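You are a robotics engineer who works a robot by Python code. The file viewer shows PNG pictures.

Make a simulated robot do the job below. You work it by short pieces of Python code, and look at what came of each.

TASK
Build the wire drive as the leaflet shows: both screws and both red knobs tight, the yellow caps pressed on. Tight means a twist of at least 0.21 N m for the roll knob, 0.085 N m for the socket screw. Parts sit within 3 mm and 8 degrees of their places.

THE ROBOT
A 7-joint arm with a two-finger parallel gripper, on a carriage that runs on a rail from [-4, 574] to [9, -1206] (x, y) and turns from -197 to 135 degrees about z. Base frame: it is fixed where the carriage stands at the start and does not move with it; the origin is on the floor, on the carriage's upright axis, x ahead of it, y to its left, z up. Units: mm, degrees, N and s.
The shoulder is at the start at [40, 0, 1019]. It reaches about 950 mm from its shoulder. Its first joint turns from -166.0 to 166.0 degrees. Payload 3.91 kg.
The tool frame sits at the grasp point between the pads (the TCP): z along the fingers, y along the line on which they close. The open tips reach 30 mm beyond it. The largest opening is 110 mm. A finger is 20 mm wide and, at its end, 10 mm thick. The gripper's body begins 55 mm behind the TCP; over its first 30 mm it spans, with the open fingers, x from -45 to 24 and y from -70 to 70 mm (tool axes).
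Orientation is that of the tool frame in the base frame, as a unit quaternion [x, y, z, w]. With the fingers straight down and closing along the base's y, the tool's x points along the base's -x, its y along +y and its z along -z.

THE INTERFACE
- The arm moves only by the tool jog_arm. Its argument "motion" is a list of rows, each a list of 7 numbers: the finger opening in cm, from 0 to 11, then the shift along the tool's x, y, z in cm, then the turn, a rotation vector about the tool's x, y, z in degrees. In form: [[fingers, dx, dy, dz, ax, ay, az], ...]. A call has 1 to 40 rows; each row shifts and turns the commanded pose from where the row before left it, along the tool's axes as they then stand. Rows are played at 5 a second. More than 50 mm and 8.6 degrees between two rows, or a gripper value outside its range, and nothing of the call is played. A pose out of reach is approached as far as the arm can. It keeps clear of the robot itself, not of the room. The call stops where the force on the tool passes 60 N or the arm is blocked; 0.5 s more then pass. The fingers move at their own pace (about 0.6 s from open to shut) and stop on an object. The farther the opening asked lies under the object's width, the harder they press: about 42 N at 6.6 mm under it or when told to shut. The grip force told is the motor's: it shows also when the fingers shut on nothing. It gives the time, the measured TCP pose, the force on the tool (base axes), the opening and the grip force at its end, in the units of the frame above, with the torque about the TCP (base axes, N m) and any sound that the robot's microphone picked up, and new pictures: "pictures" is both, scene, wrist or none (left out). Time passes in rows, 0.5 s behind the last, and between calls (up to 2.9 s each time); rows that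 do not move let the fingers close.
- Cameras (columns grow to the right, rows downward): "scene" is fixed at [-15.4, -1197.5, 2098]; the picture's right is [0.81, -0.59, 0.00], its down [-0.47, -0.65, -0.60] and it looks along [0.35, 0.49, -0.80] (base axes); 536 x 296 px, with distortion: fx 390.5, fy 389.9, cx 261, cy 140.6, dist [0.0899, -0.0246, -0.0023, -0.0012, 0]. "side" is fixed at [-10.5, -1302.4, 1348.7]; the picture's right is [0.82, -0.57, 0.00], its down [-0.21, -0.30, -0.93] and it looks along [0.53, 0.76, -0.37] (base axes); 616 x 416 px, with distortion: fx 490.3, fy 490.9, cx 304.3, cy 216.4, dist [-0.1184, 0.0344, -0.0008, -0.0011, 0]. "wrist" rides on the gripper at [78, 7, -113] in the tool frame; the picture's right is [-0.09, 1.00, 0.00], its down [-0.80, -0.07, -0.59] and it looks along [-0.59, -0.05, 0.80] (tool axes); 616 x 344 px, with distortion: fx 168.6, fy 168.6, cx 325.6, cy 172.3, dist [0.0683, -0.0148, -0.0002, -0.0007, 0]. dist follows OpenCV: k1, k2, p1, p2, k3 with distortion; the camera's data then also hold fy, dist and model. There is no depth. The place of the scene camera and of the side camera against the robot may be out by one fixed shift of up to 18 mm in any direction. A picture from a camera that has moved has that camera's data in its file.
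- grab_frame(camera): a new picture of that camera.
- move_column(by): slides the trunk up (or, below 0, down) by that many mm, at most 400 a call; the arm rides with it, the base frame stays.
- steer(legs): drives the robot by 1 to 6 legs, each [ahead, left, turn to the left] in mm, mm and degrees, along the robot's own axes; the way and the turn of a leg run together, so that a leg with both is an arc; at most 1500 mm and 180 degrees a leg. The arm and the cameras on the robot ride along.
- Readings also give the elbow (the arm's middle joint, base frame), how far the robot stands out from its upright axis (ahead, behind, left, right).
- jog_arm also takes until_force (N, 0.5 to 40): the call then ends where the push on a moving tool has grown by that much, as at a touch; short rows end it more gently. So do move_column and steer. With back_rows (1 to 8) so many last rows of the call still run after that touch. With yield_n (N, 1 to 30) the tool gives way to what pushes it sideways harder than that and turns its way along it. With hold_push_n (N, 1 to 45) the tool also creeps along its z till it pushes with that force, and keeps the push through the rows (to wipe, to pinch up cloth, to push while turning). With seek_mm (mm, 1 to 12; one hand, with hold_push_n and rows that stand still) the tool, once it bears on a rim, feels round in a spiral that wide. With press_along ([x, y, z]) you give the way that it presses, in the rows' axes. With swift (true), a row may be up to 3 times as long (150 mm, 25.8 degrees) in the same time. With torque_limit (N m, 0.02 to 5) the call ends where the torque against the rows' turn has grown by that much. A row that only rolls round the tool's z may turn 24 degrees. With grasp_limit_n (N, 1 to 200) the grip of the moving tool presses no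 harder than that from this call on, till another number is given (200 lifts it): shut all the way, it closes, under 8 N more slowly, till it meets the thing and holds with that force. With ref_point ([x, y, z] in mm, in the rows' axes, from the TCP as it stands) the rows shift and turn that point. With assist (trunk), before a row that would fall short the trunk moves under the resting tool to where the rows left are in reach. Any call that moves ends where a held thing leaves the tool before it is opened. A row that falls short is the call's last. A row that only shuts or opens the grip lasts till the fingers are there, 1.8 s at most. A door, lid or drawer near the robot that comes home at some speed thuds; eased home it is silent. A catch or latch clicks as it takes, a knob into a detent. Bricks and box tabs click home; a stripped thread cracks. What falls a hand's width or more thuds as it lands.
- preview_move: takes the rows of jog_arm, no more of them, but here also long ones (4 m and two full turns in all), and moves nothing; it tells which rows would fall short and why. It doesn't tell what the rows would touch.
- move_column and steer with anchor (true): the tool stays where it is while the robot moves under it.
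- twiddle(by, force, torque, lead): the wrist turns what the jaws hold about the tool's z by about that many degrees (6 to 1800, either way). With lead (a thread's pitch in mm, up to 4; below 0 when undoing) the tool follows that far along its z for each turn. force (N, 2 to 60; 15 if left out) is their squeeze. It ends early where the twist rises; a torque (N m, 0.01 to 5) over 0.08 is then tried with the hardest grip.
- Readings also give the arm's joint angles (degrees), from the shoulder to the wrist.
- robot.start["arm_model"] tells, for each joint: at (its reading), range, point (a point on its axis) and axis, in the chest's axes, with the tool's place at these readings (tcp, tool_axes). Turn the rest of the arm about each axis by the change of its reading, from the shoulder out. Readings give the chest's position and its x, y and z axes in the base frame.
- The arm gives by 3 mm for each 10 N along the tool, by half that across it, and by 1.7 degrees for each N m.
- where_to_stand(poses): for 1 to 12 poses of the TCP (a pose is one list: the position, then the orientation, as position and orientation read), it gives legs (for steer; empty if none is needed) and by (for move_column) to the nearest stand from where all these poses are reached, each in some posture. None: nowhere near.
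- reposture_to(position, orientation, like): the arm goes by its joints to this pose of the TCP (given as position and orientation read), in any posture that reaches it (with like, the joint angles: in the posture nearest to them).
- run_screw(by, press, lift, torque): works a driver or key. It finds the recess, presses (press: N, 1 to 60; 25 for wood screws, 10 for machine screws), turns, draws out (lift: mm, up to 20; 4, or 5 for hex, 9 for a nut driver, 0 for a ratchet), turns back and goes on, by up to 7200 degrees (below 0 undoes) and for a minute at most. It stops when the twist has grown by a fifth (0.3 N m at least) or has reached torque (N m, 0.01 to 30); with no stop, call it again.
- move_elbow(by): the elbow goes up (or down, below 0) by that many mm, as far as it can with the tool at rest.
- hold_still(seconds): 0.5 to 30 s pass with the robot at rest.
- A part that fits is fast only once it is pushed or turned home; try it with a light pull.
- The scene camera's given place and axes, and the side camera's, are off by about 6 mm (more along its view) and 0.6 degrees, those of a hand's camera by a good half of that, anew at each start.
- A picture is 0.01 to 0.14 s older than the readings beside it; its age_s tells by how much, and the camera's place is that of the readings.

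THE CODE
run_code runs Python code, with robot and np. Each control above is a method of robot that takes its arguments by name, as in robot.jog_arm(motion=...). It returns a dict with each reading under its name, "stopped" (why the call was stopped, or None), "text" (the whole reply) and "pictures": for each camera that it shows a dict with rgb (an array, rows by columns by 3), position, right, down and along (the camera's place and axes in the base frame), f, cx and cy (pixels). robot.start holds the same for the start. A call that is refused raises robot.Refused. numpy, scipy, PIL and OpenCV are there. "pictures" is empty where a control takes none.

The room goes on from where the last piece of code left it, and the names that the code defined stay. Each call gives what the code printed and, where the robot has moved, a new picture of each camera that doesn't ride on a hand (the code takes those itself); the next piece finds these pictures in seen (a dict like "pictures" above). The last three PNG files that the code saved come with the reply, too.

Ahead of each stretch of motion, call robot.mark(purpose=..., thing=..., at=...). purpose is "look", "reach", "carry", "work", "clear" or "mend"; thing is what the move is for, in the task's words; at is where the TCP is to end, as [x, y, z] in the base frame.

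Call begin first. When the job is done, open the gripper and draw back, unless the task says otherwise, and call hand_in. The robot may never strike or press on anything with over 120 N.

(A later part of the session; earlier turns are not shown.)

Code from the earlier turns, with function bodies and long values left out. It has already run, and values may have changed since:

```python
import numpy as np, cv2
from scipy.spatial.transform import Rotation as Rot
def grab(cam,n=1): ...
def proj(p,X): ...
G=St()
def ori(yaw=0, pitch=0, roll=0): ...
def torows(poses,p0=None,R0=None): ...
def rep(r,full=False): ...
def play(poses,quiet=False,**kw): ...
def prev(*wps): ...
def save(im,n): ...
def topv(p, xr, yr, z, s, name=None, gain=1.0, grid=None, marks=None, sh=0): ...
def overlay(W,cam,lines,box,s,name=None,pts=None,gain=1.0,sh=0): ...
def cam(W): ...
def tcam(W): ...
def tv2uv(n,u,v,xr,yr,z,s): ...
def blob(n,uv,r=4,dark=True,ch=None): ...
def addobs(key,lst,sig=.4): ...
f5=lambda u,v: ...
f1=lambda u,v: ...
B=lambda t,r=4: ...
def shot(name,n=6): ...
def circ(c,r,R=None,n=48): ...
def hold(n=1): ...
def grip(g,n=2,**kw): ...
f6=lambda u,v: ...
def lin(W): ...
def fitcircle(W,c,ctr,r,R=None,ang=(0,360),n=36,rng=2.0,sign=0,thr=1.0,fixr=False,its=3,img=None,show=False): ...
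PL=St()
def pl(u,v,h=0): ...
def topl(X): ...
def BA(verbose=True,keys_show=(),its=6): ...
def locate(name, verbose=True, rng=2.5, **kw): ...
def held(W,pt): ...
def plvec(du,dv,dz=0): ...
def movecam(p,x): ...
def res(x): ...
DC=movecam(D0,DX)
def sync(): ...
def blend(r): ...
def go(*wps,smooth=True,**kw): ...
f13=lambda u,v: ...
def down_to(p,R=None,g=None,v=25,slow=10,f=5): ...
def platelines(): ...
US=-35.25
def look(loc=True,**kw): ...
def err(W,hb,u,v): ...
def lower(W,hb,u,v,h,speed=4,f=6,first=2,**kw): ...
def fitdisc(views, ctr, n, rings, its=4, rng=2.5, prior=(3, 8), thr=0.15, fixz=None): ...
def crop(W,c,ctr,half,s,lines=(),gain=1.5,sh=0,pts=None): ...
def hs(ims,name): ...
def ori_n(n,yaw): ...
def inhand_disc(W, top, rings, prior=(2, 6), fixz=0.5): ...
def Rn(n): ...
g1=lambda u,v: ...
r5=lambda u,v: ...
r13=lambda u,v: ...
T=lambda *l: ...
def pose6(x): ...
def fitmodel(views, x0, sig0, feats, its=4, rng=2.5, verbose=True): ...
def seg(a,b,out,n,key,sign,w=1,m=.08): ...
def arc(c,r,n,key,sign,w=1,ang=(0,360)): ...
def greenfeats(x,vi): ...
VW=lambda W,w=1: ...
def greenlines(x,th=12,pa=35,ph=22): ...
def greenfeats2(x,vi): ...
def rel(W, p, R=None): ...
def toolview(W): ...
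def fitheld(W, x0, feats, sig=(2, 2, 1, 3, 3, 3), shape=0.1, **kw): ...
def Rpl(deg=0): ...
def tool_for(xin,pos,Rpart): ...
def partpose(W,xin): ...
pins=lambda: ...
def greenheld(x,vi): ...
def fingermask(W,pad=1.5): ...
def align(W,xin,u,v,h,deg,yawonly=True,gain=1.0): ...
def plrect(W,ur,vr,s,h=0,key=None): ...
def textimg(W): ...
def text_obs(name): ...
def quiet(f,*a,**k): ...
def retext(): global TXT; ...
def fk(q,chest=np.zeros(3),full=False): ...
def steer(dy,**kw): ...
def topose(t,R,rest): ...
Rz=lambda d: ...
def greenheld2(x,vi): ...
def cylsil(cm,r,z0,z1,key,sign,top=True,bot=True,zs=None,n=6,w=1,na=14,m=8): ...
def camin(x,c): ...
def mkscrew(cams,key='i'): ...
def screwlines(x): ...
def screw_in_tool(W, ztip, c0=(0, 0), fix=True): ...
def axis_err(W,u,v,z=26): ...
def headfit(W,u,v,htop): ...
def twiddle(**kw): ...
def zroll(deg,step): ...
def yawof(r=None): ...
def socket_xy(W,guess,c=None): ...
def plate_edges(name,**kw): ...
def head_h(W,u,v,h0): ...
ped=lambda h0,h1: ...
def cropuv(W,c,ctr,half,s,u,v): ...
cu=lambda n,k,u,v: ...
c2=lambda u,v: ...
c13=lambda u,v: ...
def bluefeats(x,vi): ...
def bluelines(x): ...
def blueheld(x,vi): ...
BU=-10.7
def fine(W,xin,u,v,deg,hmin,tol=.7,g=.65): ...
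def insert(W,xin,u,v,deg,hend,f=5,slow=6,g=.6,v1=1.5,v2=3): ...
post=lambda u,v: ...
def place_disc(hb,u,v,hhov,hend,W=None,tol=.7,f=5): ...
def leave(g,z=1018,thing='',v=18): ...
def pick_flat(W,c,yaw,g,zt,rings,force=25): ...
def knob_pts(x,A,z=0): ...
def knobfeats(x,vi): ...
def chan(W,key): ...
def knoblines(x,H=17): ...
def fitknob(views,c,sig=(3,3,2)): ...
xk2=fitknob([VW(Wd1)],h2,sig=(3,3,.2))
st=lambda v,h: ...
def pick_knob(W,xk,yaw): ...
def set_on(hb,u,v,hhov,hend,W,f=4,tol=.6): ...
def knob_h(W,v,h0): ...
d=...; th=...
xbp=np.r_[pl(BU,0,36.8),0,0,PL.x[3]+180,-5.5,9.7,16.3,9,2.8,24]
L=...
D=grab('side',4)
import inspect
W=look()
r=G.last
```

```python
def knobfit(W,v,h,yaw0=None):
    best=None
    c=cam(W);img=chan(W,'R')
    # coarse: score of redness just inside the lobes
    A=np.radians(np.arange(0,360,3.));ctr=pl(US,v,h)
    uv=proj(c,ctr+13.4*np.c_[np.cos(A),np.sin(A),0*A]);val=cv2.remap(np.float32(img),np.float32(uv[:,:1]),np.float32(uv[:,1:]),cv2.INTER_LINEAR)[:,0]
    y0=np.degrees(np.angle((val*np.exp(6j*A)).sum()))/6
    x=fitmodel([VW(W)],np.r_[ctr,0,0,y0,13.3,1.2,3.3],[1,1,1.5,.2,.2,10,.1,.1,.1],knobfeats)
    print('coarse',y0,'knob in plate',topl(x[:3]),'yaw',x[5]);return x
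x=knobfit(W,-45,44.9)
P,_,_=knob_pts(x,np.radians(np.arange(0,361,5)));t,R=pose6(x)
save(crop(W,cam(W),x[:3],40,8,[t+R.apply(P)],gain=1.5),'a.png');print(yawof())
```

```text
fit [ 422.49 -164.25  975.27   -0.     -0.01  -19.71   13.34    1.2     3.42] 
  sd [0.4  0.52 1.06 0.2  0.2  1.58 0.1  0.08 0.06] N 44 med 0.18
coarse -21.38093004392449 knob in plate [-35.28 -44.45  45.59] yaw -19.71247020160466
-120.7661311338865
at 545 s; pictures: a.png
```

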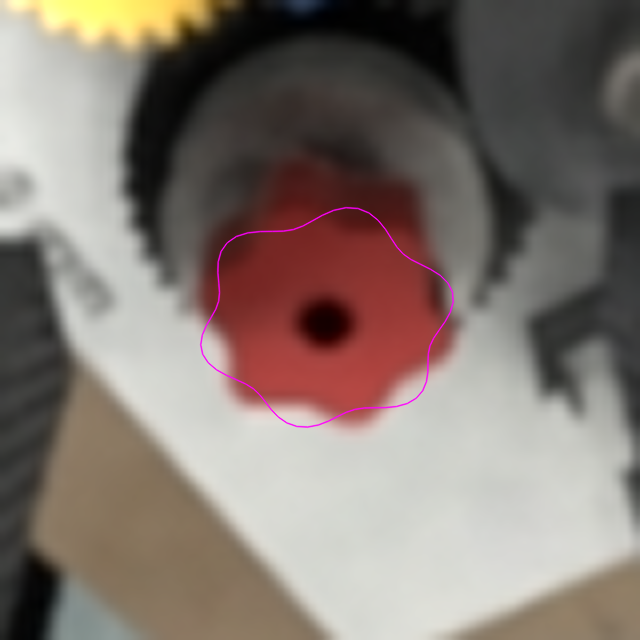

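```python
def knobfit(W,v,h,ctr=None):
    c=cam(W);img=chan(W,'red')
    ctr=pl(US,v,h) if ctr is None else np.array(ctr,float)
    az=np.degrees(np.arctan2(*(c['position']-ctr)[[1,0]]))
    A=np.radians(az+np.arange(60,300,2.))
    uv=proj(c,ctr+13.4*np.c_[np.cos(A),np.sin(A),0*A]);val=cv2.remap(np.float32(img),np.float32(uv[:,:1]),np.float32(uv[:,1:]),cv2.INTER_LINEAR)[:,0]
    y0=np.degrees(np.angle(((val-val.mean())*np.exp(6j*A)).sum()))/6
    def kf(x,vi):
        P,T,O=knob_pts(x,np.radians(az-x[5]*0-y0+np.arange(75,290,4.)));return [(P,T,O,'R',1,1),arc([0,0,0],x[8],14,'R',1,1.5)]
    x=quiet(fitmodel,[VW(W)],np.r_[ctr,0,0,y0,13.3,1.2,3.3],[.6,.6,1.5,.2,.2,10,.1,.1,.1],kf)
    print('coarse %.1f'%y0,'knob in plate',topl(x[:3]),'yaw %.1f'%x[5]);return x
x=knobfit(W,-45,44.9)
P,_,_=knob_pts(x,np.radians(np.arange(0,361,5)));t,R=pose6(x)
save(crop(W,cam(W),x[:3],40,8,[t+R.apply(P)],gain=1.5),'a.png');print(yawof())
```

```text
coarse 9.1 knob in plate [-35.52 -44.84  44.73] yaw 10.7
-120.7661311338865
at 545 s; pictures: a.png
```

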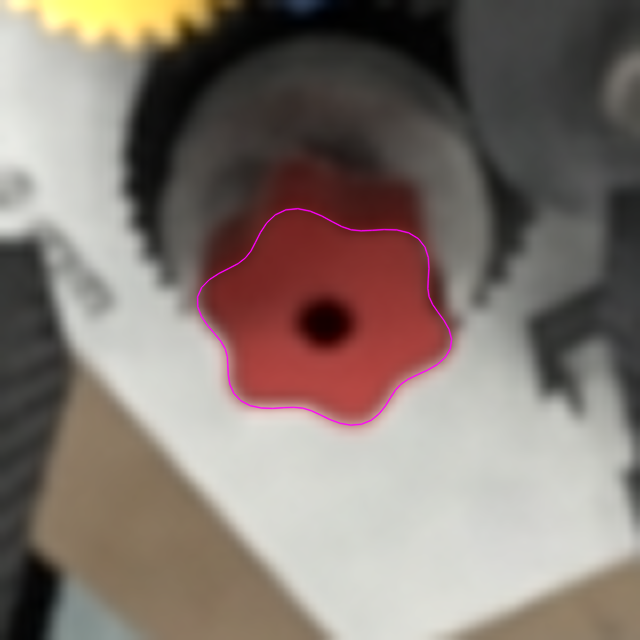

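```python
d,h=axis_err(W,US,-45)
tcp=pl(US,-45,67.6)
robot.mark(purpose='work',thing='right red knob',at=[round(float(a)) for a in tcp])
p=G.p+plvec(*(.8*d))+[0,0,tcp[2]-W['P'][2]]
poses=[(G.p+(p-G.p)*.6,G.R,3.4),(p,G.R,3.4),(p,G.R,3.4)]
deg=-311.4;n=13
poses+=[(p.copy(),G.R*Rot.from_euler('z',deg*(i+1)/n,degrees=True),3.4) for i in range(n)]
r=play(poses)
W=look();print(axis_err(W,US,-45),yawof());x=knobfit(W,-45,44.9)
save(cv2.resize(W['rgb'],None,fx=2,fy=2,interpolation=cv2.INTER_CUBIC),'a.png')
```

```text
t 549.1 pos [ 421.5 -164.5  997.3] cmd-err [0.04 0.4  1.32] rot-err [-0.04 -0.13  0.15] F [0.0, 0.7, 0.5] T [-0.04, 0.04, 0.02] open 33.9 grip 0.1 stopped None
   J [-3.0, 24.3, 43.9, 104.2, -19.5, 59.1, -135.5] trunk [-465.0, 125.0]
   > joints allow a turn about the tool's z of: [330.0, -70.0]
W100 {(0, -1): 21, (1, 1): 16, (1, -1): 23}
   text marks 1
W100 fix [-0.19 -0.56 -0.54 -0.02 -0.02  0.02] med 0.09 true [ 421.94 -165.53  997.55] true-cmd [ 0.48 -0.63  1.56] [-0.06 -0.08  0.23]
(array([0.42, 0.76]), np.float64(41.87187787445566)) -169.21703037701795
coarse 10.2 knob in plate [-35.1  -44.91  45.21] yaw 10.3
at 549 s; pictures: scene, side, a.png
```

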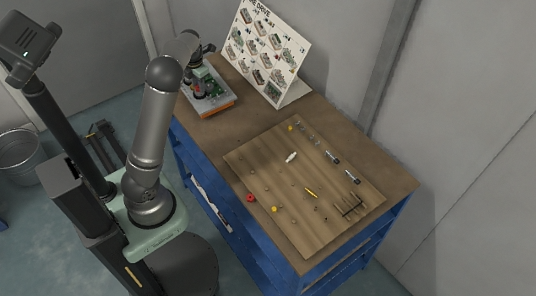

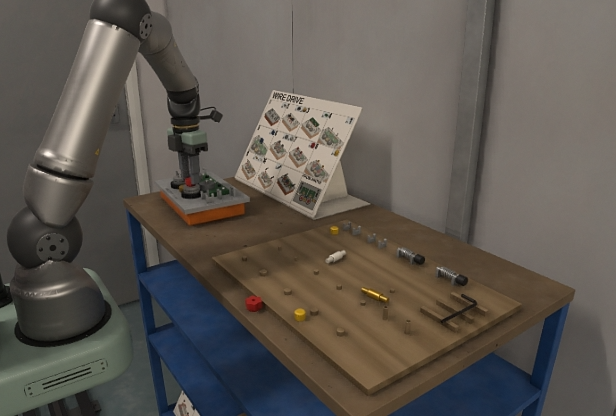

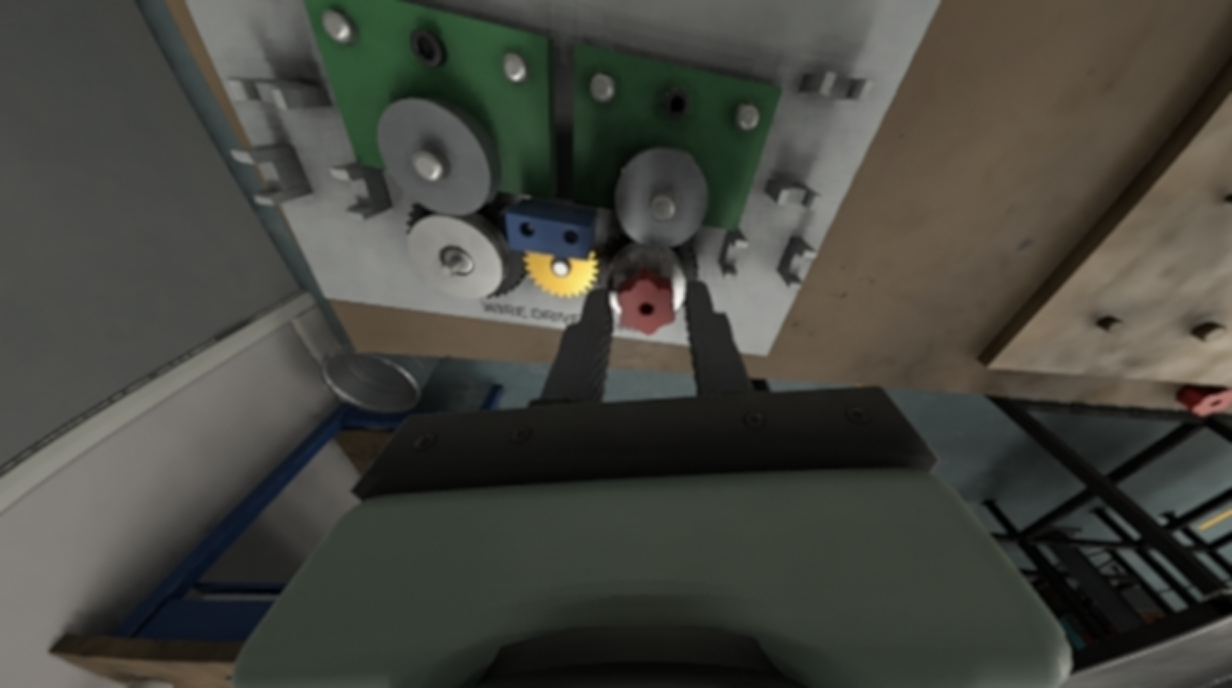

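```python
d,h=axis_err(W,US,-45)
p=G.p+plvec(*(.6*d))+[0,0,-1.0]
r=play([(p,G.R,3.4),(p,G.R,0),(p,G.R,0)],grasp_limit_n=15)
r=play(zroll(300,20),torque_limit=0.1)
W=look();print(axis_err(W,US,-45),yawof());knob_h(W,-45,44)
save(crop(W,cam(W),pl(US,-45,44),60,5),'a.png')
```

```text
t 550.3 pos [ 421.2 -164.4  996.1] cmd-err [-0.54  0.06  1.12] rot-err [ 0.1  -0.35  0.03] F [0.9, 1.9, 0.0] T [0.01, -0.04, 0.0] open 27.7 grip 12.2 stopped None
   J [-3.1, 24.3, 43.8, 104.3, -19.6, 58.8, -135.3] trunk [-465.0, 125.0]
   > mean force: [1.56, 2.33, 0.21]
   > joints allow a turn about the tool's z of: [330.0, -70.0]
t 553.7 pos [ 421.4 -165.8  994.5] cmd-err [-0.34 -1.34 -0.48] rot-err [ 0.1   0.07 -0.42] F [-2.2, -2.2, -0.7] T [-0.02, 0.03, 0.03] open 27.7 grip 12.5 stopped None
   J [-47.5, 19.6, -12.0, 104.1, 4.9, 56.7, 144.1] trunk [-465.0, 125.0]
   > joints allow a turn about the tool's z of: [30.0, -360.0]
W101 {(0, 1): 23, (0, -1): 18, (1, -1): 9}
   text marks 4
W101 fix [ 0.32  0.49 -0.08 -0.05  0.01  0.1 ] med 0.1 true [ 422.29 -164.6   995.48] true-cmd [ 0.55 -0.15  0.5 ] [ 0.03  0.07 -0.34]
(array([ 0.19, -0.22]), np.float64(39.80531243759481)) -109.79058741689181
  knob top h 44.0 (miss 0.4 px)
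at 554 s; pictures: scene, side, a.png
```

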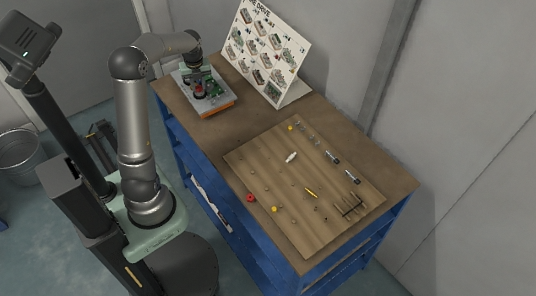

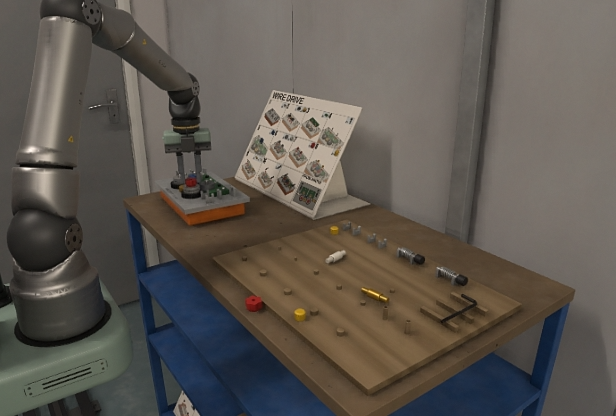

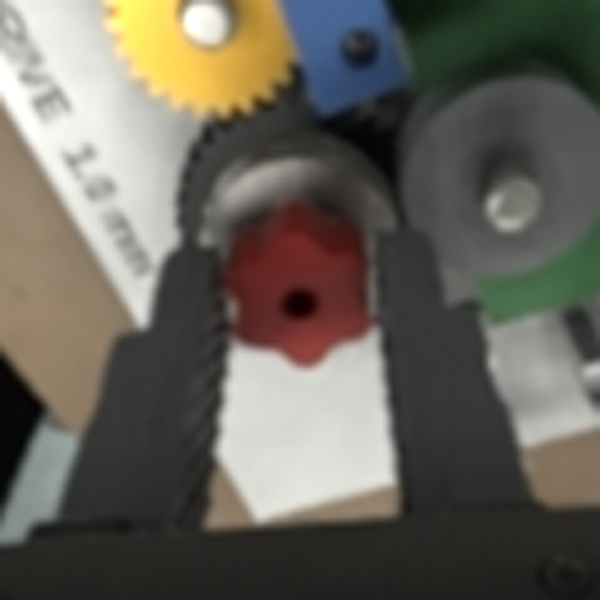

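```python
def rewind(deg=300,dz=0,force=15,g=3.45):
    n=int(np.ceil(deg/24));p=G.p+[0,0,dz];R1=G.R*Rot.from_euler('z',-deg,degrees=True)
    poses=[(p,G.R,g)]+[(p.copy(),G.R*Rot.from_euler('z',-deg*(i+1)/n,degrees=True),g) for i in range(n)]+[(p.copy(),R1,g),(p.copy(),R1,0),(p.copy(),R1,0)]
    return play(poses,grasp_limit_n=force)
r=rewind(300,-0.4)
r=play(zroll(300,15),torque_limit=0.1)
W=look();print(axis_err(W,US,-45),yawof());knob_h(W,-45,43.2)
save(crop(W,cam(W),pl(US,-45,44),60,5),'a.png')
```

```text
t 558.3 pos [ 421.7 -165.5  994.6] cmd-err [-0.04 -1.04  0.02] rot-err [ 0.08 -0.12  0.15] F [1.1, 0.6, -0.5] T [0.01, -0.02, -0.01] open 27.7 grip 12.5 stopped None
   J [-2.8, 24.7, 44.3, 104.1, -20.1, 59.0, -135.1] trunk [-465.0, 125.0]
   > mean force: [-0.18, 0.35, 0.14]
   > joints allow a turn about the tool's z of: [330.0, -70.0]
t 562.0 pos [ 423.3 -164.6  995.9] cmd-err [ 1.56 -0.14  1.32] rot-err [-0.15 -0.13 81.13] F [2.2, -0.4, 0.1] T [-0.06, 0.03, -0.02] open 27.2 grip 12.2 stopped stopped in row 16: the torque grew by the amount asked; the commanded pose is now the measured one
   J [-35.6, 19.2, 2.6, 104.1, -1.1, 56.5, 67.6] trunk [-465.0, 125.0]
   > joints allow a turn about the tool's z of: [160.0, -290.0]
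   > stopped in row 16: the torque grew by the amount asked; the commanded pose is now the measured one
W102 {(0, 1): 19, (1, 1): 19, (1, -1): 8}
   text marks 5
W102 fix [-0.68 -0.33 -0.61 -0.01 -0.04  0.07] med 0.06 true [ 422.61 -165.08  995.76] true-cmd [-0.69 -0.48 -0.14] [-0.03 -0.13  0.15]
(array([-0.26,  0.25]), np.float64(40.085947685204815)) -28.239104957311255
  knob top h 42.3 (miss 0.5 px)
at 562 s; pictures: scene, side, a.png
```

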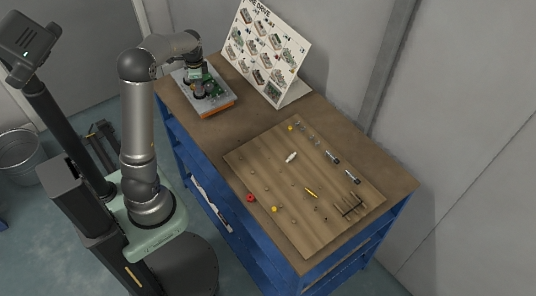

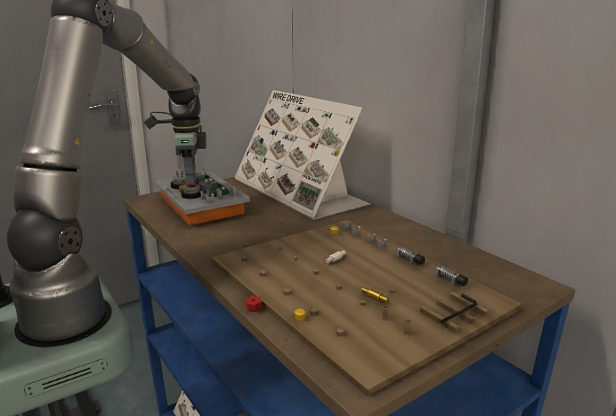

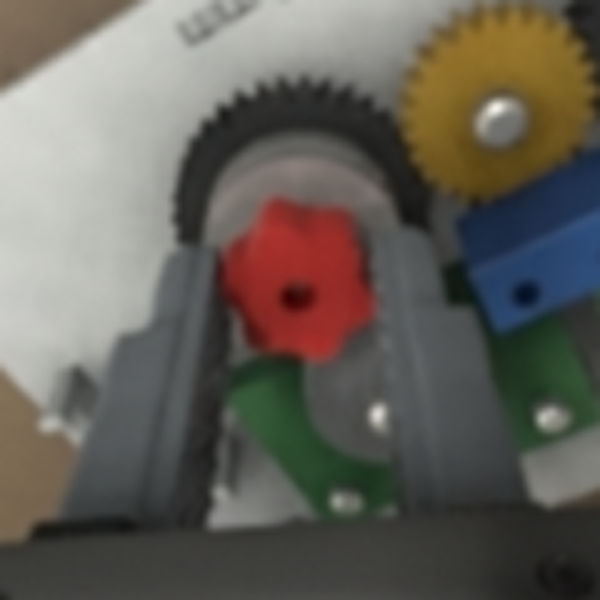

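```python
x=knobfit(W,-45,43.3);print((x[5]-yawof()+30)%60-30)
P,_,_=knob_pts(x,np.radians(np.arange(0,361,5)));t,R=pose6(x)
save(crop(W,cam(W),x[:3],40,8,[t+R.apply(P)],gain=1.5),'a.png');print(G.last['text'])
```

```text
coarse -16.2 knob in plate [-35.82 -45.24  42.88] yaw -16.2
12.001149441341454
time: 562.0
position: [423.3, -164.6, 995.9]
orientation: [0.244, 0.97, 0.001, 0.001]
wrist_force: [2.2, -0.4, 0.1]
wrist_torque: [-0.06, 0.03, -0.02]
opening: 27.2
grip_force: 12.2
joint angles: [-35.6, 19.2, 2.6, 104.1, -1.1, 56.5, 67.6]
elbow: [168.5, -367.1, 1364.3]
joints allow a turn about the tool's z of: [160.0, -290.0]
trunk travel left (down, up): [-465.0, 125.0]
robot x, y, heading: [1.2, -464.7, 0.8]
stands out: [480.0, 209.0, 1251.0, 950.0]
chest position: [4.3, -467.6, 1019.5]
chest axes: [[0.9999, 0.0128, -0.0001], [-0.0128, 0.9999, 0.0], [0.0001, 0.0, 1.0]]
stopped in row 16: the torque grew by the amount asked; the commanded pose is now the measured one
at 562 s; pictures: a.png
```

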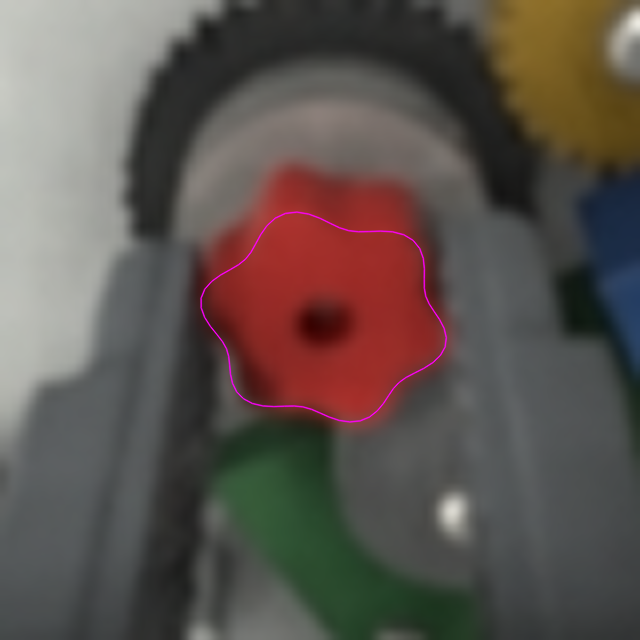

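```python
r=grip(0,3,grasp_limit_n=200);y0=yawof()
r=play(zroll(40,2),torque_limit=0.27);print('turned',y0-yawof())
W=look();x=knobfit(W,-45,43.2);print((x[5]-yawof()+30)%60-30)
P,_,_=knob_pts(x,np.radians(np.arange(0,361,5)));t,R=pose6(x)
save(crop(W,cam(W),x[:3],40,8,[t+R.apply(P)],gain=1.5),'a.png')
```

```text
t 562.8 pos [ 423.3 -164.6  995.9] cmd-err [0. 0. 0.] rot-err [-0.14 -0.08 -0.  ] F [2.7, -1.8, 0.3] T [0.0, -0.02, 0.01] open 26.2 grip 41.1 stopped None
   J [-35.6, 19.2, 2.6, 104.1, -1.2, 56.5, 67.6] trunk [-465.0, 125.0]
   > mean force: [2.12, -1.19, -0.17]
   > joints allow a turn about the tool's z of: [160.0, -290.0]
t 569.8 pos [ 422.9 -165.   995.9] cmd-err [-0.4 -0.4  0. ] rot-err [-0.29 -0.15  8.65] F [-0.2, -0.5, 0.1] T [0.05, 0.0, -0.2] open 26.2 grip 41.2 stopped stopped in row 17: the torque grew by the amount asked; the commanded pose is now the measured one
   J [-40.1, 19.2, -2.9, 104.1, 0.9, 56.6, 97.2] trunk [-465.0, 125.0]
   > joints allow a turn about the tool's z of: [80.0, -320.0]
   > stopped in row 17: the torque grew by the amount asked; the commanded pose is now the measured one
turned 31.350364676142792
W103 {(0, 1): 30, (0, -1): 27, (1, -1): 1}
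   text marks 4
W103 fix [ 0.33 -0.23 -0.34 -0.    0.01  0.13] med 0.05 true [ 422.55 -165.19  995.63] true-cmd [-0.35 -0.19 -0.27] [0.06 0.02 0.14]
coarse 14.5 knob in plate [-35.58 -45.04  43.  ] yaw 14.5
14.064664335117556
at 570 s; pictures: scene, side, a.png
```

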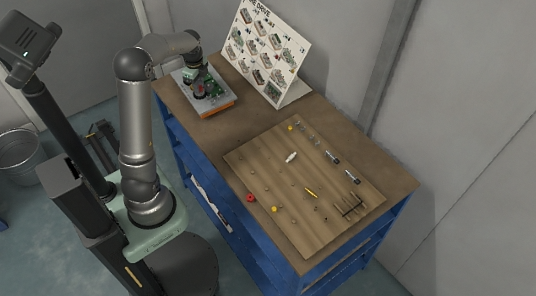

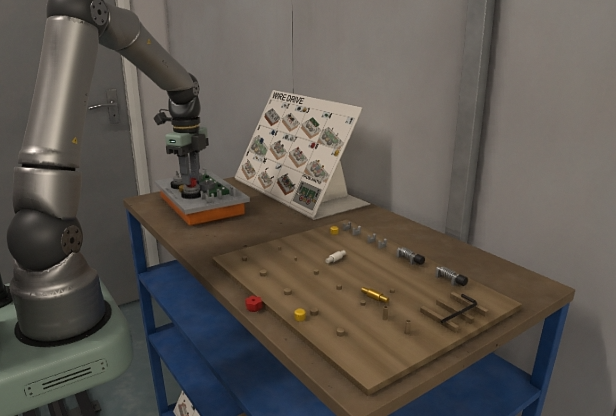

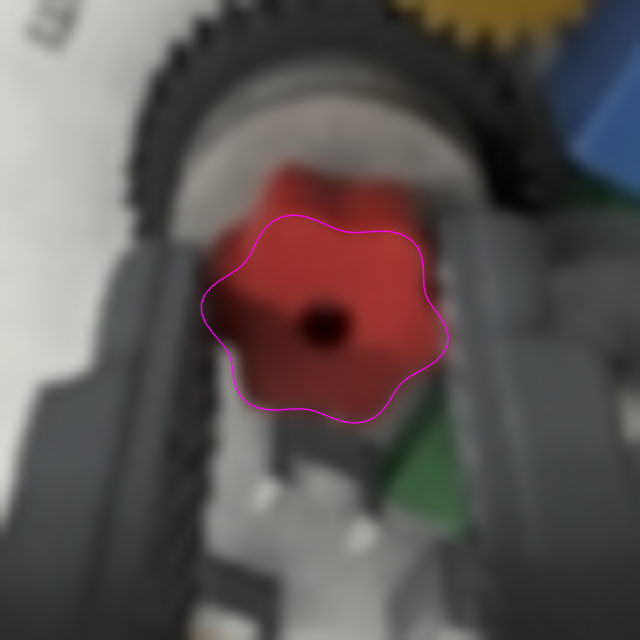

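```python
y0=yawof()
r=play(zroll(5,2.5),torque_limit=0.2);print('turned',y0-yawof())
```

```text
t 570.5 pos [ 422.9 -165.   995.9] cmd-err [0. 0. 0.] rot-err [0.04 0.11 3.92] F [-1.0, -0.5, 0.1] T [0.07, -0.23, -0.14] open 26.2 grip 41.1 stopped stopped in row 2: the torque grew by the amount asked; the commanded pose is now the measured one
   J [-40.3, 19.2, -3.1, 104.1, 1.0, 56.6, 98.2] trunk [-465.0, 125.0]
   > joints allow a turn about the tool's z of: [80.0, -320.0]
   > stopped in row 2: the torque grew by the amount asked; the commanded pose is now the measured one
turned 1.0801325691964223
at 571 s; pictures: scene, side
```

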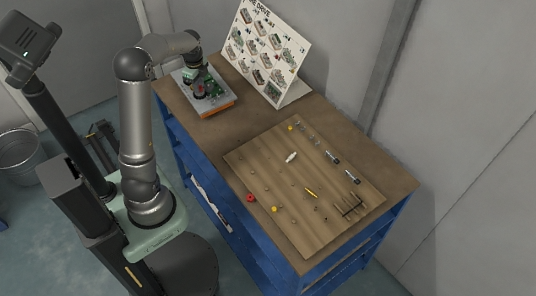

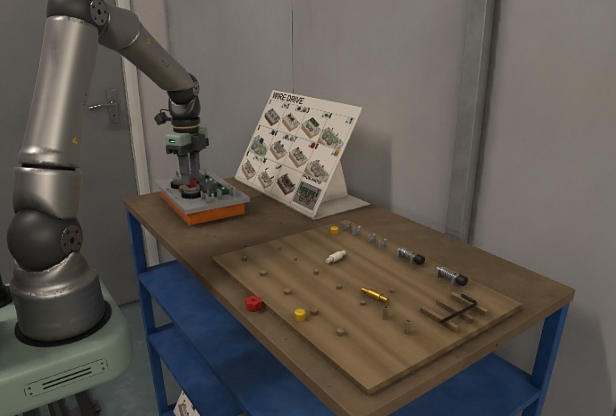

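```python
y0=yawof()
r=play(zroll(1.5,.75));print('turned',y0-yawof())
```

```text
t 571.2 pos [ 422.9 -165.   995.9] cmd-err [0. 0. 0.] rot-err [-0.    0.    1.09] F [-0.7, -1.9, 1.2] T [-0.03, -0.06, 0.31] open 26.2 grip 41.4 stopped None
   J [-40.3, 19.3, -3.1, 104.1, 1.0, 56.6, 98.6] trunk [-465.0, 125.0]
   > joints allow a turn about the tool's z of: [80.0, -320.0]
turned 0.412586172386483
at 571 s; pictures: scene, side
```

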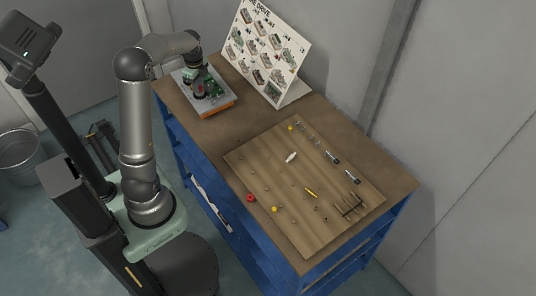

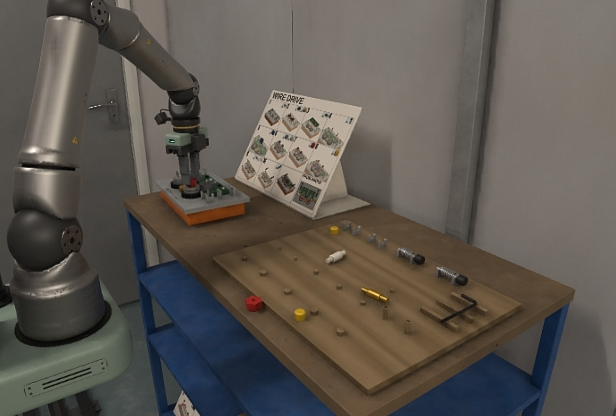

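```python
w0=leave(3.6,1025,'right red knob')
wps=[dict(p=[G.p[0],G.p[1],1018],v=14),dict(p=[380,-380,1030],R=ori(-25)),dict(p=[332,-640,975],R=ori(8),g=3.8),dict(p=[329.2,-650.9,948],v=20)]
prev(*wps)
robot.mark(purpose='reach',thing='second red knob',at=[329,-651,917])
r=go(*wps)
W=look(False);x=fitmodel([VW(W)],xk2,[3,3,.5,1,1,8,.1,.1,.1],knobfeats)
P,_,_=knob_pts(x,np.radians(np.arange(0,361,5)));t,R=pose6(x)
hs([crop(W,cam(W),x[:3],60,5,[t+R.apply(P)],gain=1.5),topv(cam(W),(280,400),(-720,-580),891.7,4,grid=20,gain=1.5)],'a.png')
```

```text
t 571.7 pos [ 422.9 -165.   995.9] cmd-err [0. 0. 0.] rot-err [-0.06 -0.1   0.48] F [-0.2, -0.3, -0.1] T [-0.02, 0.01, 0.03] open 35.9 grip 0.1 stopped None
   J [-40.4, 19.3, -3.2, 104.1, 1.0, 56.6, 99.1] trunk [-465.0, 125.0]
   > mean force: [0.07, -0.04, 0.03]
   > joints allow a turn about the tool's z of: [80.0, -320.0]
17 every row is in reach
t 575.9 pos [ 332.5 -651.9  947.2] cmd-err [ 3.3 -1.  -0.8] rot-err [ 0.13 -0.22  0.49] F [-0.1, -0.3, 0.4] T [0.01, 0.01, -0.01] open 37.5 grip 0.1 stopped None
   J [1.0, 6.7, -34.5, 132.5, 5.9, 42.1, -47.4] trunk [-465.0, 125.0]
   > joints allow a turn about the tool's z of: [280.0, -130.0]
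fit [ 329.69 -650.86  897.2     2.91    1.65   10.76   13.36    1.23    3.22] 
  sd [0.27 0.07 0.53 1.2  1.22 0.8  0.09 0.06 0.09] N 80 med 0.10
at 576 s; pictures: scene, side, a.png
```

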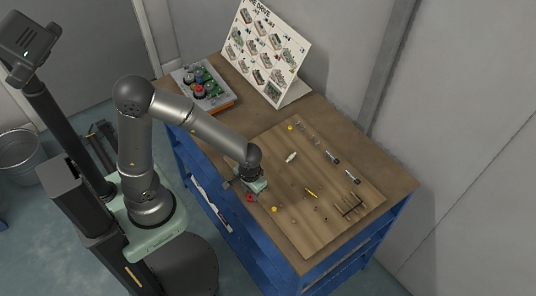

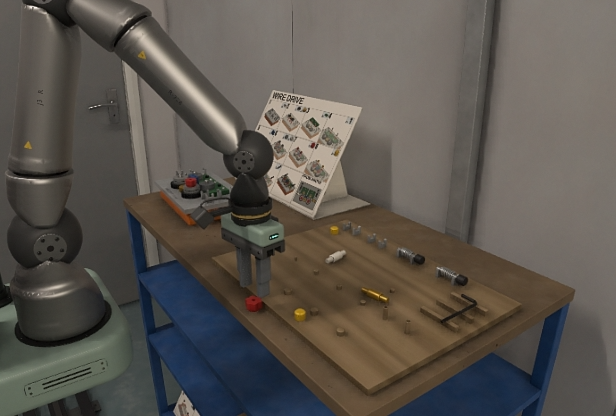

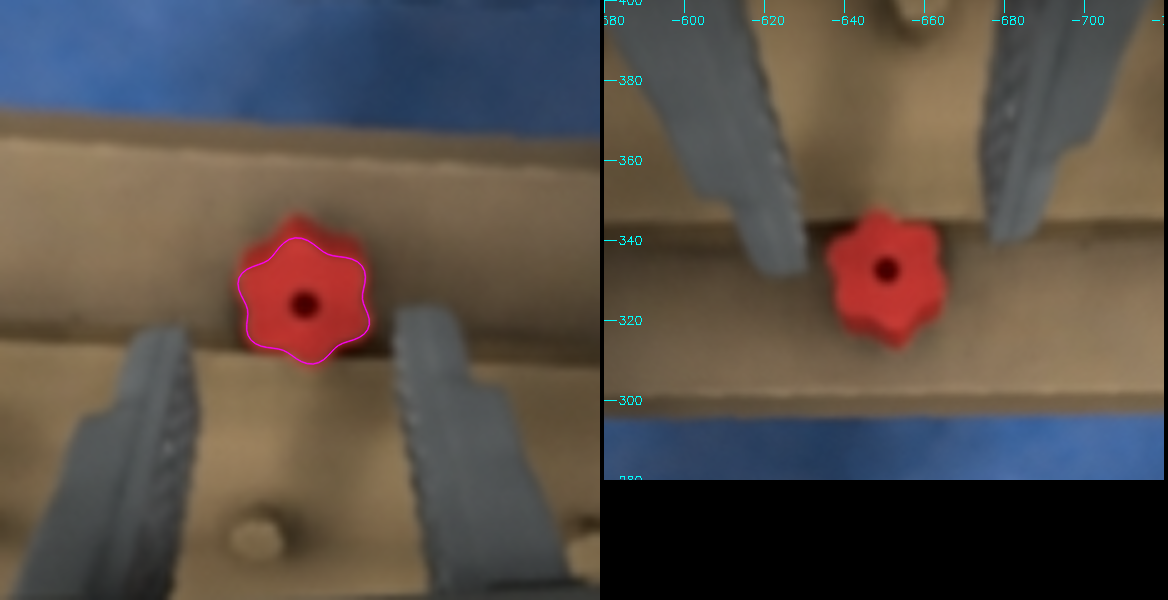

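```python
xk2=x.copy();xk2[2]=897.2
p_,R_=rel(W,xk2[:3]+[0,0,20.0],ori(4));p_=G.p+(p_-G.p)*[.8,.8,1]
r=down_to(p_,R_,v=11,slow=9,g=3.7);assert not r['stopped']
r=grip(0,3,grasp_limit_n=25);W=look(False);z=W['P'][2]-897.0
ct,_=fitcircle(W,tcam(W),[0,0,z],3.3,sign=1,thr=.3,img=chan(W,'R'),rng=3);print(ct,z)
save(crop(W,tcam(W),ct,50,6,[circ(ct,3.3)] ,gain=1.5),'a.png')
```

```text
t 577.8 pos [ 331.6 -650.4  916.4] cmd-err [ 2.65 -0.41 -1.36] rot-err [-0.16  0.04  0.22] F [0.5, -0.4, 0.5] T [-0.03, -0.03, 0.0] open 37.5 grip 0.1 stopped None
   J [1.7, 10.7, -33.8, 134.6, 9.5, 36.8, -45.9] trunk [-465.0, 125.0]
   > joints allow a turn about the tool's z of: [270.0, -130.0]
t 578.9 pos [ 331.5 -650.4  916.2] cmd-err [ 2.55 -0.41 -1.56] rot-err [-0.16  0.04  0.22] F [0.4, 0.5, -0.4] T [-0.01, 0.0, -0.01] open 27.0 grip 24.2 stopped None
   J [1.7, 10.7, -33.8, 134.6, 9.5, 36.8, -45.9] trunk [-465.0, 125.0]
   > mean force: [-0.01, 0.22, -0.09]
   > joints allow a turn about the tool's z of: [270.0, -130.0]
circle [ 1.09 -0.09 20.14] r 3.33 n 36 mad 0.01
[ 1.09 -0.09 20.14] 20.136468003294908
at 579 s; pictures: scene, side, a.png
```

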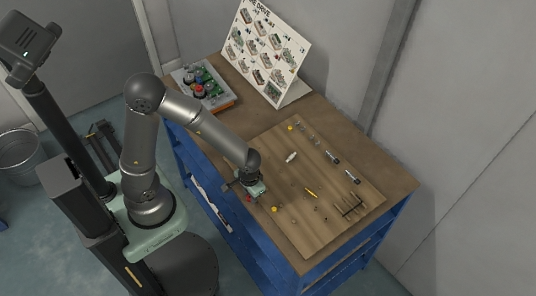

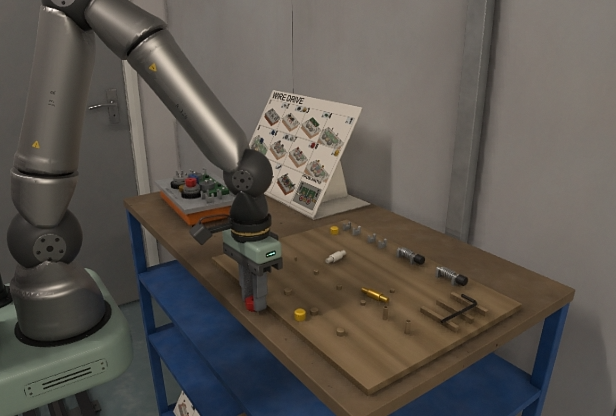

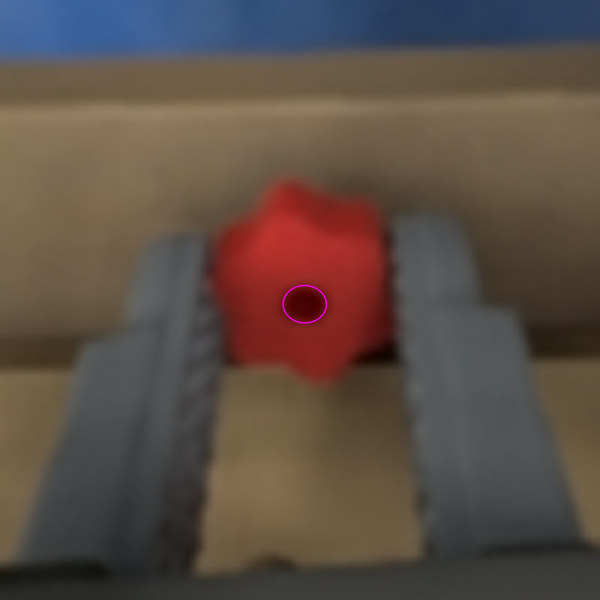

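```python
hb=ct+[0,0,16.8];Rk=ori(140);tg=pl(US,45,52)-Rk.apply(hb)
robot.mark(purpose='carry',thing='second red knob',at=[round(float(a)) for a in tg-[0,0,22]])
wps=[dict(p=G.p+[-1,0,30],v=20),dict(p=[345,-560,1020],R=ori(30)),dict(p=[tg[0]-8,tg[1]-40,1040],R=ori(125)),dict(p=tg,R=Rk,v=20)]
prev(*wps);r=go(*wps)
W=look();ct2,_=fitcircle(W,tcam(W),ct,3.3,sign=1,thr=.3,img=chan(W,'R'),rng=3);hb=ct2+[0,0,16.8];err(W,hb,US,45)
save(cv2.resize(W['rgb'],None,fx=2,fy=2,interpolation=cv2.INTER_CUBIC),'a.png')
```

```text
22 every row is in reach
t 584.0 pos [ 426.5  -76.5 1015.8] cmd-err [-0.48 -2.17 -2.81] rot-err [ 0.03 -0.25  0.12] F [0.3, -0.7, -0.2] T [-0.04, 0.01, 0.01] open 27.0 grip 24.1 stopped None
   J [-40.2, 26.7, 6.4, 89.0, -3.3, 64.3, -92.1] trunk [-465.0, 125.0]
   > joints allow a turn about the tool's z of: [310.0, -120.0]
W106 {(0, 1): 17, (0, -1): 25, (1, 1): 17, (1, -1): 4}
   text marks 3
W106 fix [-0.32 -0.21  0.96 -0.02 -0.01  0.03] med 0.04 true [ 426.87  -76.54 1016.83] true-cmd [ 0.05 -1.49 -0.85] [ 0.01 -0.11  0.13]
circle [ 0.76 -0.   20.14] r 3.38 n 36 mad 0.09
  held pt in plate frame [-35.42  42.93  50.22] off [-0.17 -2.07]
at 584 s; pictures: scene, side, a.png
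```

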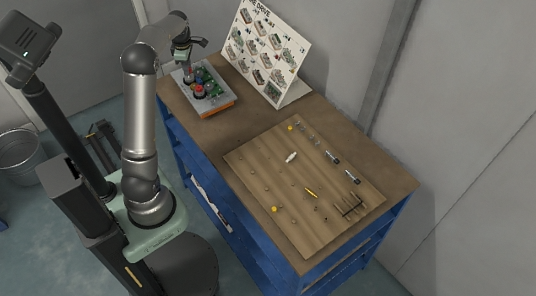

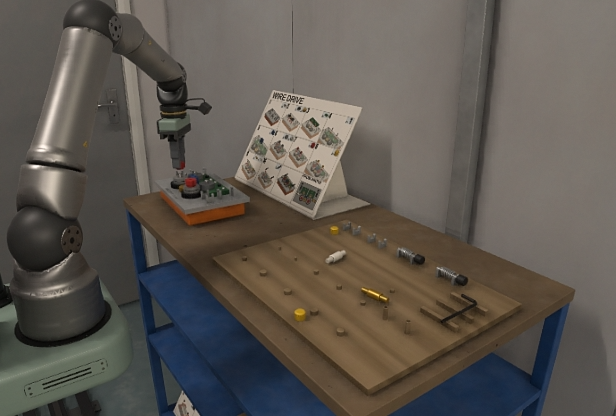

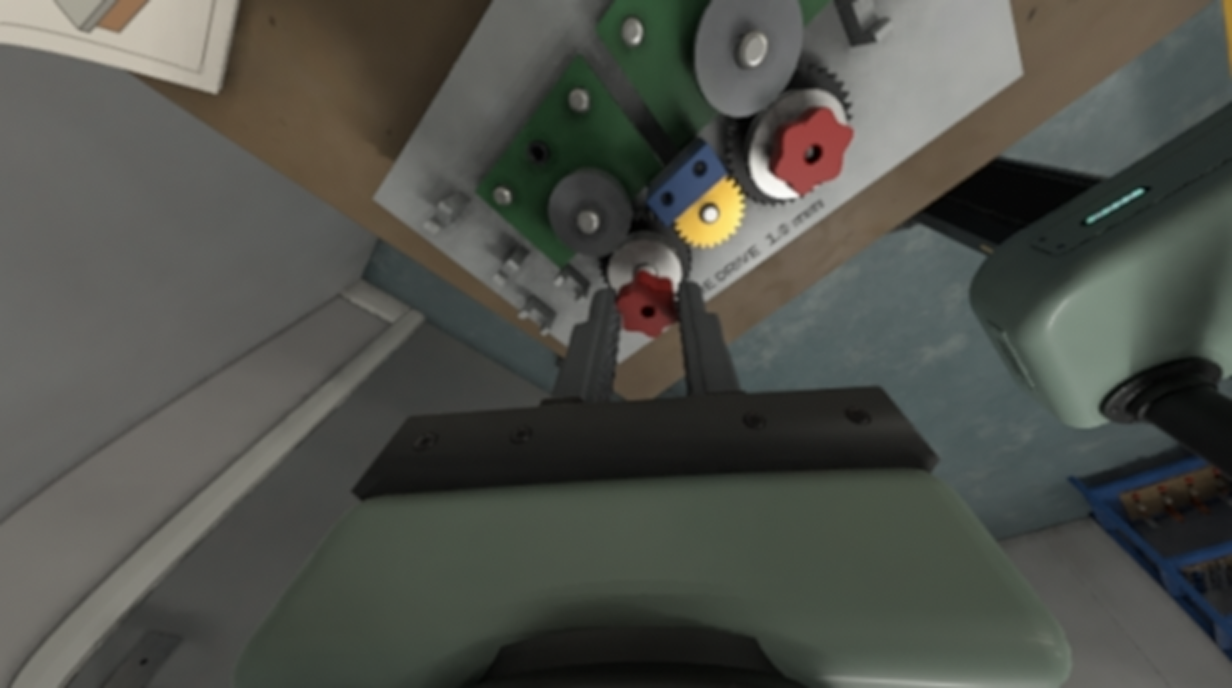

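```python
W,r=set_on(hb,US,45,39,27,W)
save(crop(W,cam(W),pl(US,45,44),60,5),'a.png')
```

```text
held pt in plate frame [-35.42  42.93  50.22] off [-0.17 -2.07]
t 585.0 pos [ 426.4  -74.2 1006.7] cmd-err [-0.65 -0.79 -1.26] rot-err [ 0.02 -0.17 -0.03] F [0.3, 0.2, 0.3] T [0.02, 0.0, 0.01] open 27.0 grip 24.3 stopped None
   J [-40.3, 27.6, 6.4, 89.3, -3.4, 63.1, -91.7] trunk [-465.0, 125.0]
   > joints allow a turn about the tool's z of: [310.0, -120.0]
W107 {(0, 1): 16, (0, -1): 25, (1, 1): 16, (1, -1): 4}
   text marks 3
W107 fix [ 0.62  0.08  0.02  0.05 -0.03  0.04] med 0.04 true [ 427.42  -73.92 1006.3 ] true-cmd [ 0.36 -0.52 -1.66] [ 0.08 -0.12  0.  ]
  held pt in plate frame [-35.03  45.62  39.69] off [0.22 0.62]
t 585.7 pos [ 425.8  -75.1 1004.8] cmd-err [-1.09 -1.3  -1.66] rot-err [ 0.02 -0.17 -0.03] F [-0.5, -0.9, -0.6] T [-0.01, 0.0, -0.02] open 27.0 grip 23.7 stopped None
   J [-40.3, 27.5, 6.4, 89.6, -3.4, 62.9, -91.7] trunk [-465.0, 125.0]
   > joints allow a turn about the tool's z of: [310.0, -120.0]
W108 {(0, 1): 16, (0, -1): 26, (1, 1): 16, (1, -1): 4}
   text marks 3
W108 fix [ 0.43  0.26 -0.01  0.03 -0.02  0.03] med 0.06 true [ 426.78  -74.7  1005.34] true-cmd [-0.11 -0.9  -1.12] [ 0.09 -0.17 -0.  ]
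  held pt in plate frame [-35.59  44.82  38.73] off [-0.34 -0.18]
t 587.7 pos [426.7 -73.7 996. ] cmd-err [-0.4   0.    1.27] rot-err [ 0.03  0.19 -0.03] F [-2.2, -3.4, 0.8] T [0.03, -0.01, 0.02] open 26.9 grip 24.3 stopped stopped in row 8: the force on the tool changed by as much as was asked; the commanded pose now lies on the row's line, as far along as the tool got
   J [-40.2, 28.2, 6.5, 89.9, -3.5, 62.2, -91.7] trunk [-465.0, 125.0]
   > joints allow a turn about the tool's z of: [310.0, -120.0]
   > stopped in row 8: the force on the tool changed by as much as was asked; the commanded pose now lies on the row's line, as far along as the tool got
W109 {(0, 1): 16, (0, -1): 26, (1, 1): 16, (1, -1): 3}
   text marks 3
W109 fix [ 0.31 -0.49  0.25 -0.03  0.01  0.  ] med 0.05 true [427.21 -74.58 997.09] true-cmd [ 0.51 -0.88  1.09] [-0.13 -0.03  0.07]
  held pt in plate frame [-35.38  44.83  30.48] off [-0.13 -0.17]
at 588 s; pictures: scene, side, a.png
```

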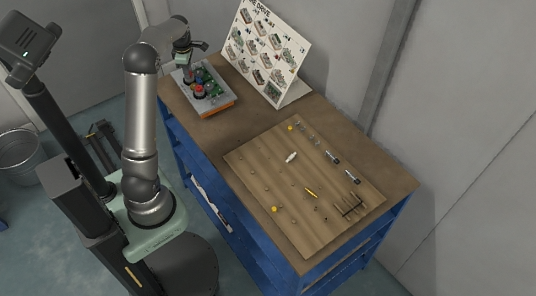

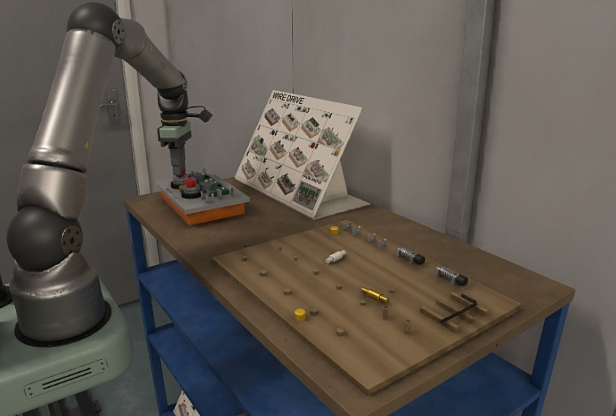

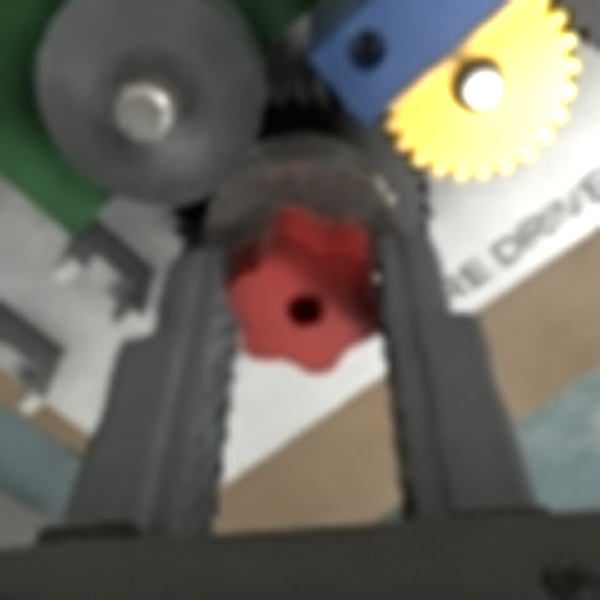

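```python
robot.mark(purpose='work',thing='left red knob',at=[round(float(a)) for a in pl(US,45,65)])
r=play([(G.p+[-.3,-.5,-1.0],G.R,0),(G.p+[-.3,-.5,-1.6],G.R,0)],grasp_limit_n=15)
def eroll(deg,step,e,dz=0):
    n=int(np.ceil(abs(deg)/step));c=G.p+G.R.apply(e);out=[]
    for i in range(n):
        R=G.R*Rot.from_euler('z',deg*(i+1)/n,degrees=True);out.append((c-R.apply(e)+[0,0,dz*(i+1)/n],R,G.g))
    return out
e=np.array([ct2[0],ct2[1],0]);ps=eroll(240,20,e)
try:
    r=robot.jog_arm(motion=[[0,0,0,0,0,0,20]]*12,ref_point=[float(a) for a in e],torque_limit=0.1);G.last=r;G.p,G.R=ps[-1][0],ps[-1][1];rep(r)
    if r['stopped']: sync()
except robot.Refused as ex:
    print(ex);r=play(eroll(240,8.4,e,-.6),torque_limit=0.1)
W=look();print(axis_err(W,US,45),yawof());knob_h(W,45,45.6)
save(crop(W,cam(W),pl(US,45,44),60,5),'a.png')
```

```text
t 588.2 pos [426.7 -73.7 996. ] cmd-err [0.3 0.5 1.6] rot-err [0. 0. 0.] F [-0.4, -1.1, 2.4] T [-0.02, -0.01, -0.05] open 27.4 grip 16.8 stopped None
   J [-40.2, 28.2, 6.5, 89.9, -3.5, 62.2, -91.7] trunk [-465.0, 125.0]
   > joints allow a turn about the tool's z of: [310.0, -120.0]
t 591.1 pos [427.2 -76.  996. ] cmd-err [ 0.35 -0.57  1.6 ] rot-err [-0.04 -0.11  0.17] F [1.4, -0.2, 1.7] T [-0.01, -0.01, 0.0] open 27.4 grip 17.0 stopped None
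   J [-75.2, 34.5, -44.1, 90.3, 25.6, 65.7, 126.0] trunk [-465.0, 125.0]
   > joints allow a turn about the tool's z of: [70.0, -360.0]
W110 {(0, 1): 27, (0, -1): 14, (1, 1): 18}
W110 fix [-0.07  0.12 -0.69 -0.03  0.03  0.02] med 0.05 true [427.55 -75.33 996.36] true-cmd [0.7  0.1  1.97] [-0.04 -0.13  0.22]
(array([0.29, 0.39]), np.float64(40.6881342054204)) -99.81663839733528
  knob top h 46.4 (miss 0.4 px)
at 591 s; pictures: scene, side, a.png
```

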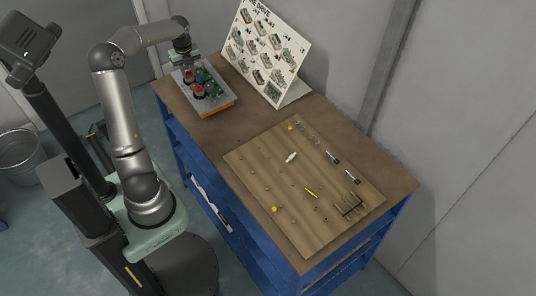

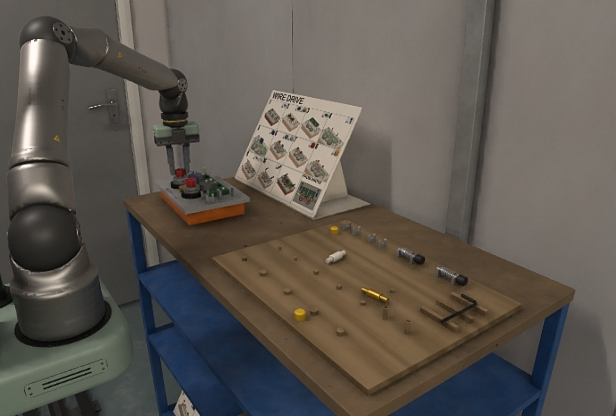

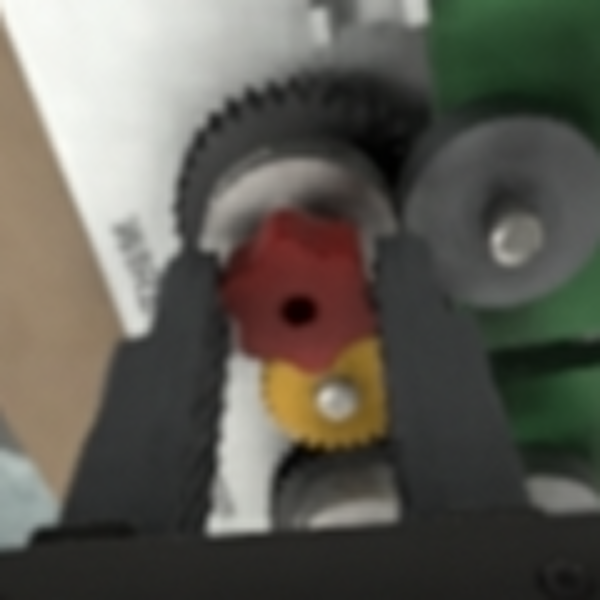

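```python
def rewind(deg=300,dp=(0,0,0),force=15,g=3.45,press=0):
    n=int(np.ceil(deg/24));p=G.p+dp;R1=G.R*Rot.from_euler('z',-deg,degrees=True)
    poses=[(p,G.R,g)]+[(p.copy(),G.R*Rot.from_euler('z',-deg*(i+1)/n,degrees=True),g) for i in range(n)]+[(p.copy(),R1,0),(p.copy(),R1,0)]
    if press: poses+=[(p+[0,0,-press],R1,0)]
    return play(poses,grasp_limit_n=force)
r=rewind(280,plvec(.1,.2,1.6),press=1.2)
r=play(zroll(300,20),torque_limit=0.1)
W=look();print(axis_err(W,US,45),yawof());knob_h(W,45,45.6)
save(crop(W,cam(W),pl(US,45,44),60,5),'a.png')
```

```text
t 595.4 pos [427.4 -74.4 996.6] cmd-err [0.43 0.84 1.8 ] rot-err [-0.04 -0.22  0.33] F [-0.5, -0.4, 2.8] T [-0.03, 0.02, -0.02] open 27.7 grip 12.1 stopped None
   J [-32.9, 28.9, 16.6, 90.1, -9.0, 62.3, -127.9] trunk [-465.0, 125.0]
   > joints allow a turn about the tool's z of: [350.0, -80.0]
t 598.8 pos [426.7 -75.7 995.9] cmd-err [-0.27 -0.46  1.1 ] rot-err [-0.04 -0.11 -0.01] F [-0.6, 0.3, 0.1] T [0.01, 0.0, -0.01] open 27.7 grip 12.3 stopped None
   J [-77.9, 36.2, -48.7, 90.3, 28.9, 66.7, 143.9] trunk [-465.0, 125.0]
   > joints allow a turn about the tool's z of: [50.0, -360.0]
W111 {(0, 1): 32, (0, -1): 12, (1, 1): 15}
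   text marks 1
W111 fix [ 0.47  0.8   0.32  0.01 -0.02  0.07] med 0.04 true [427.82 -74.45 996.16] true-cmd [0.86 0.79 1.36] [ 0.04 -0.18  0.04]
(array([ 0.05, -0.54]), np.float64(40.48643487907191)) -119.99854443834525
  knob top h 45.8 (miss 0.4 px)
at 599 s; pictures: scene, side, a.png
```

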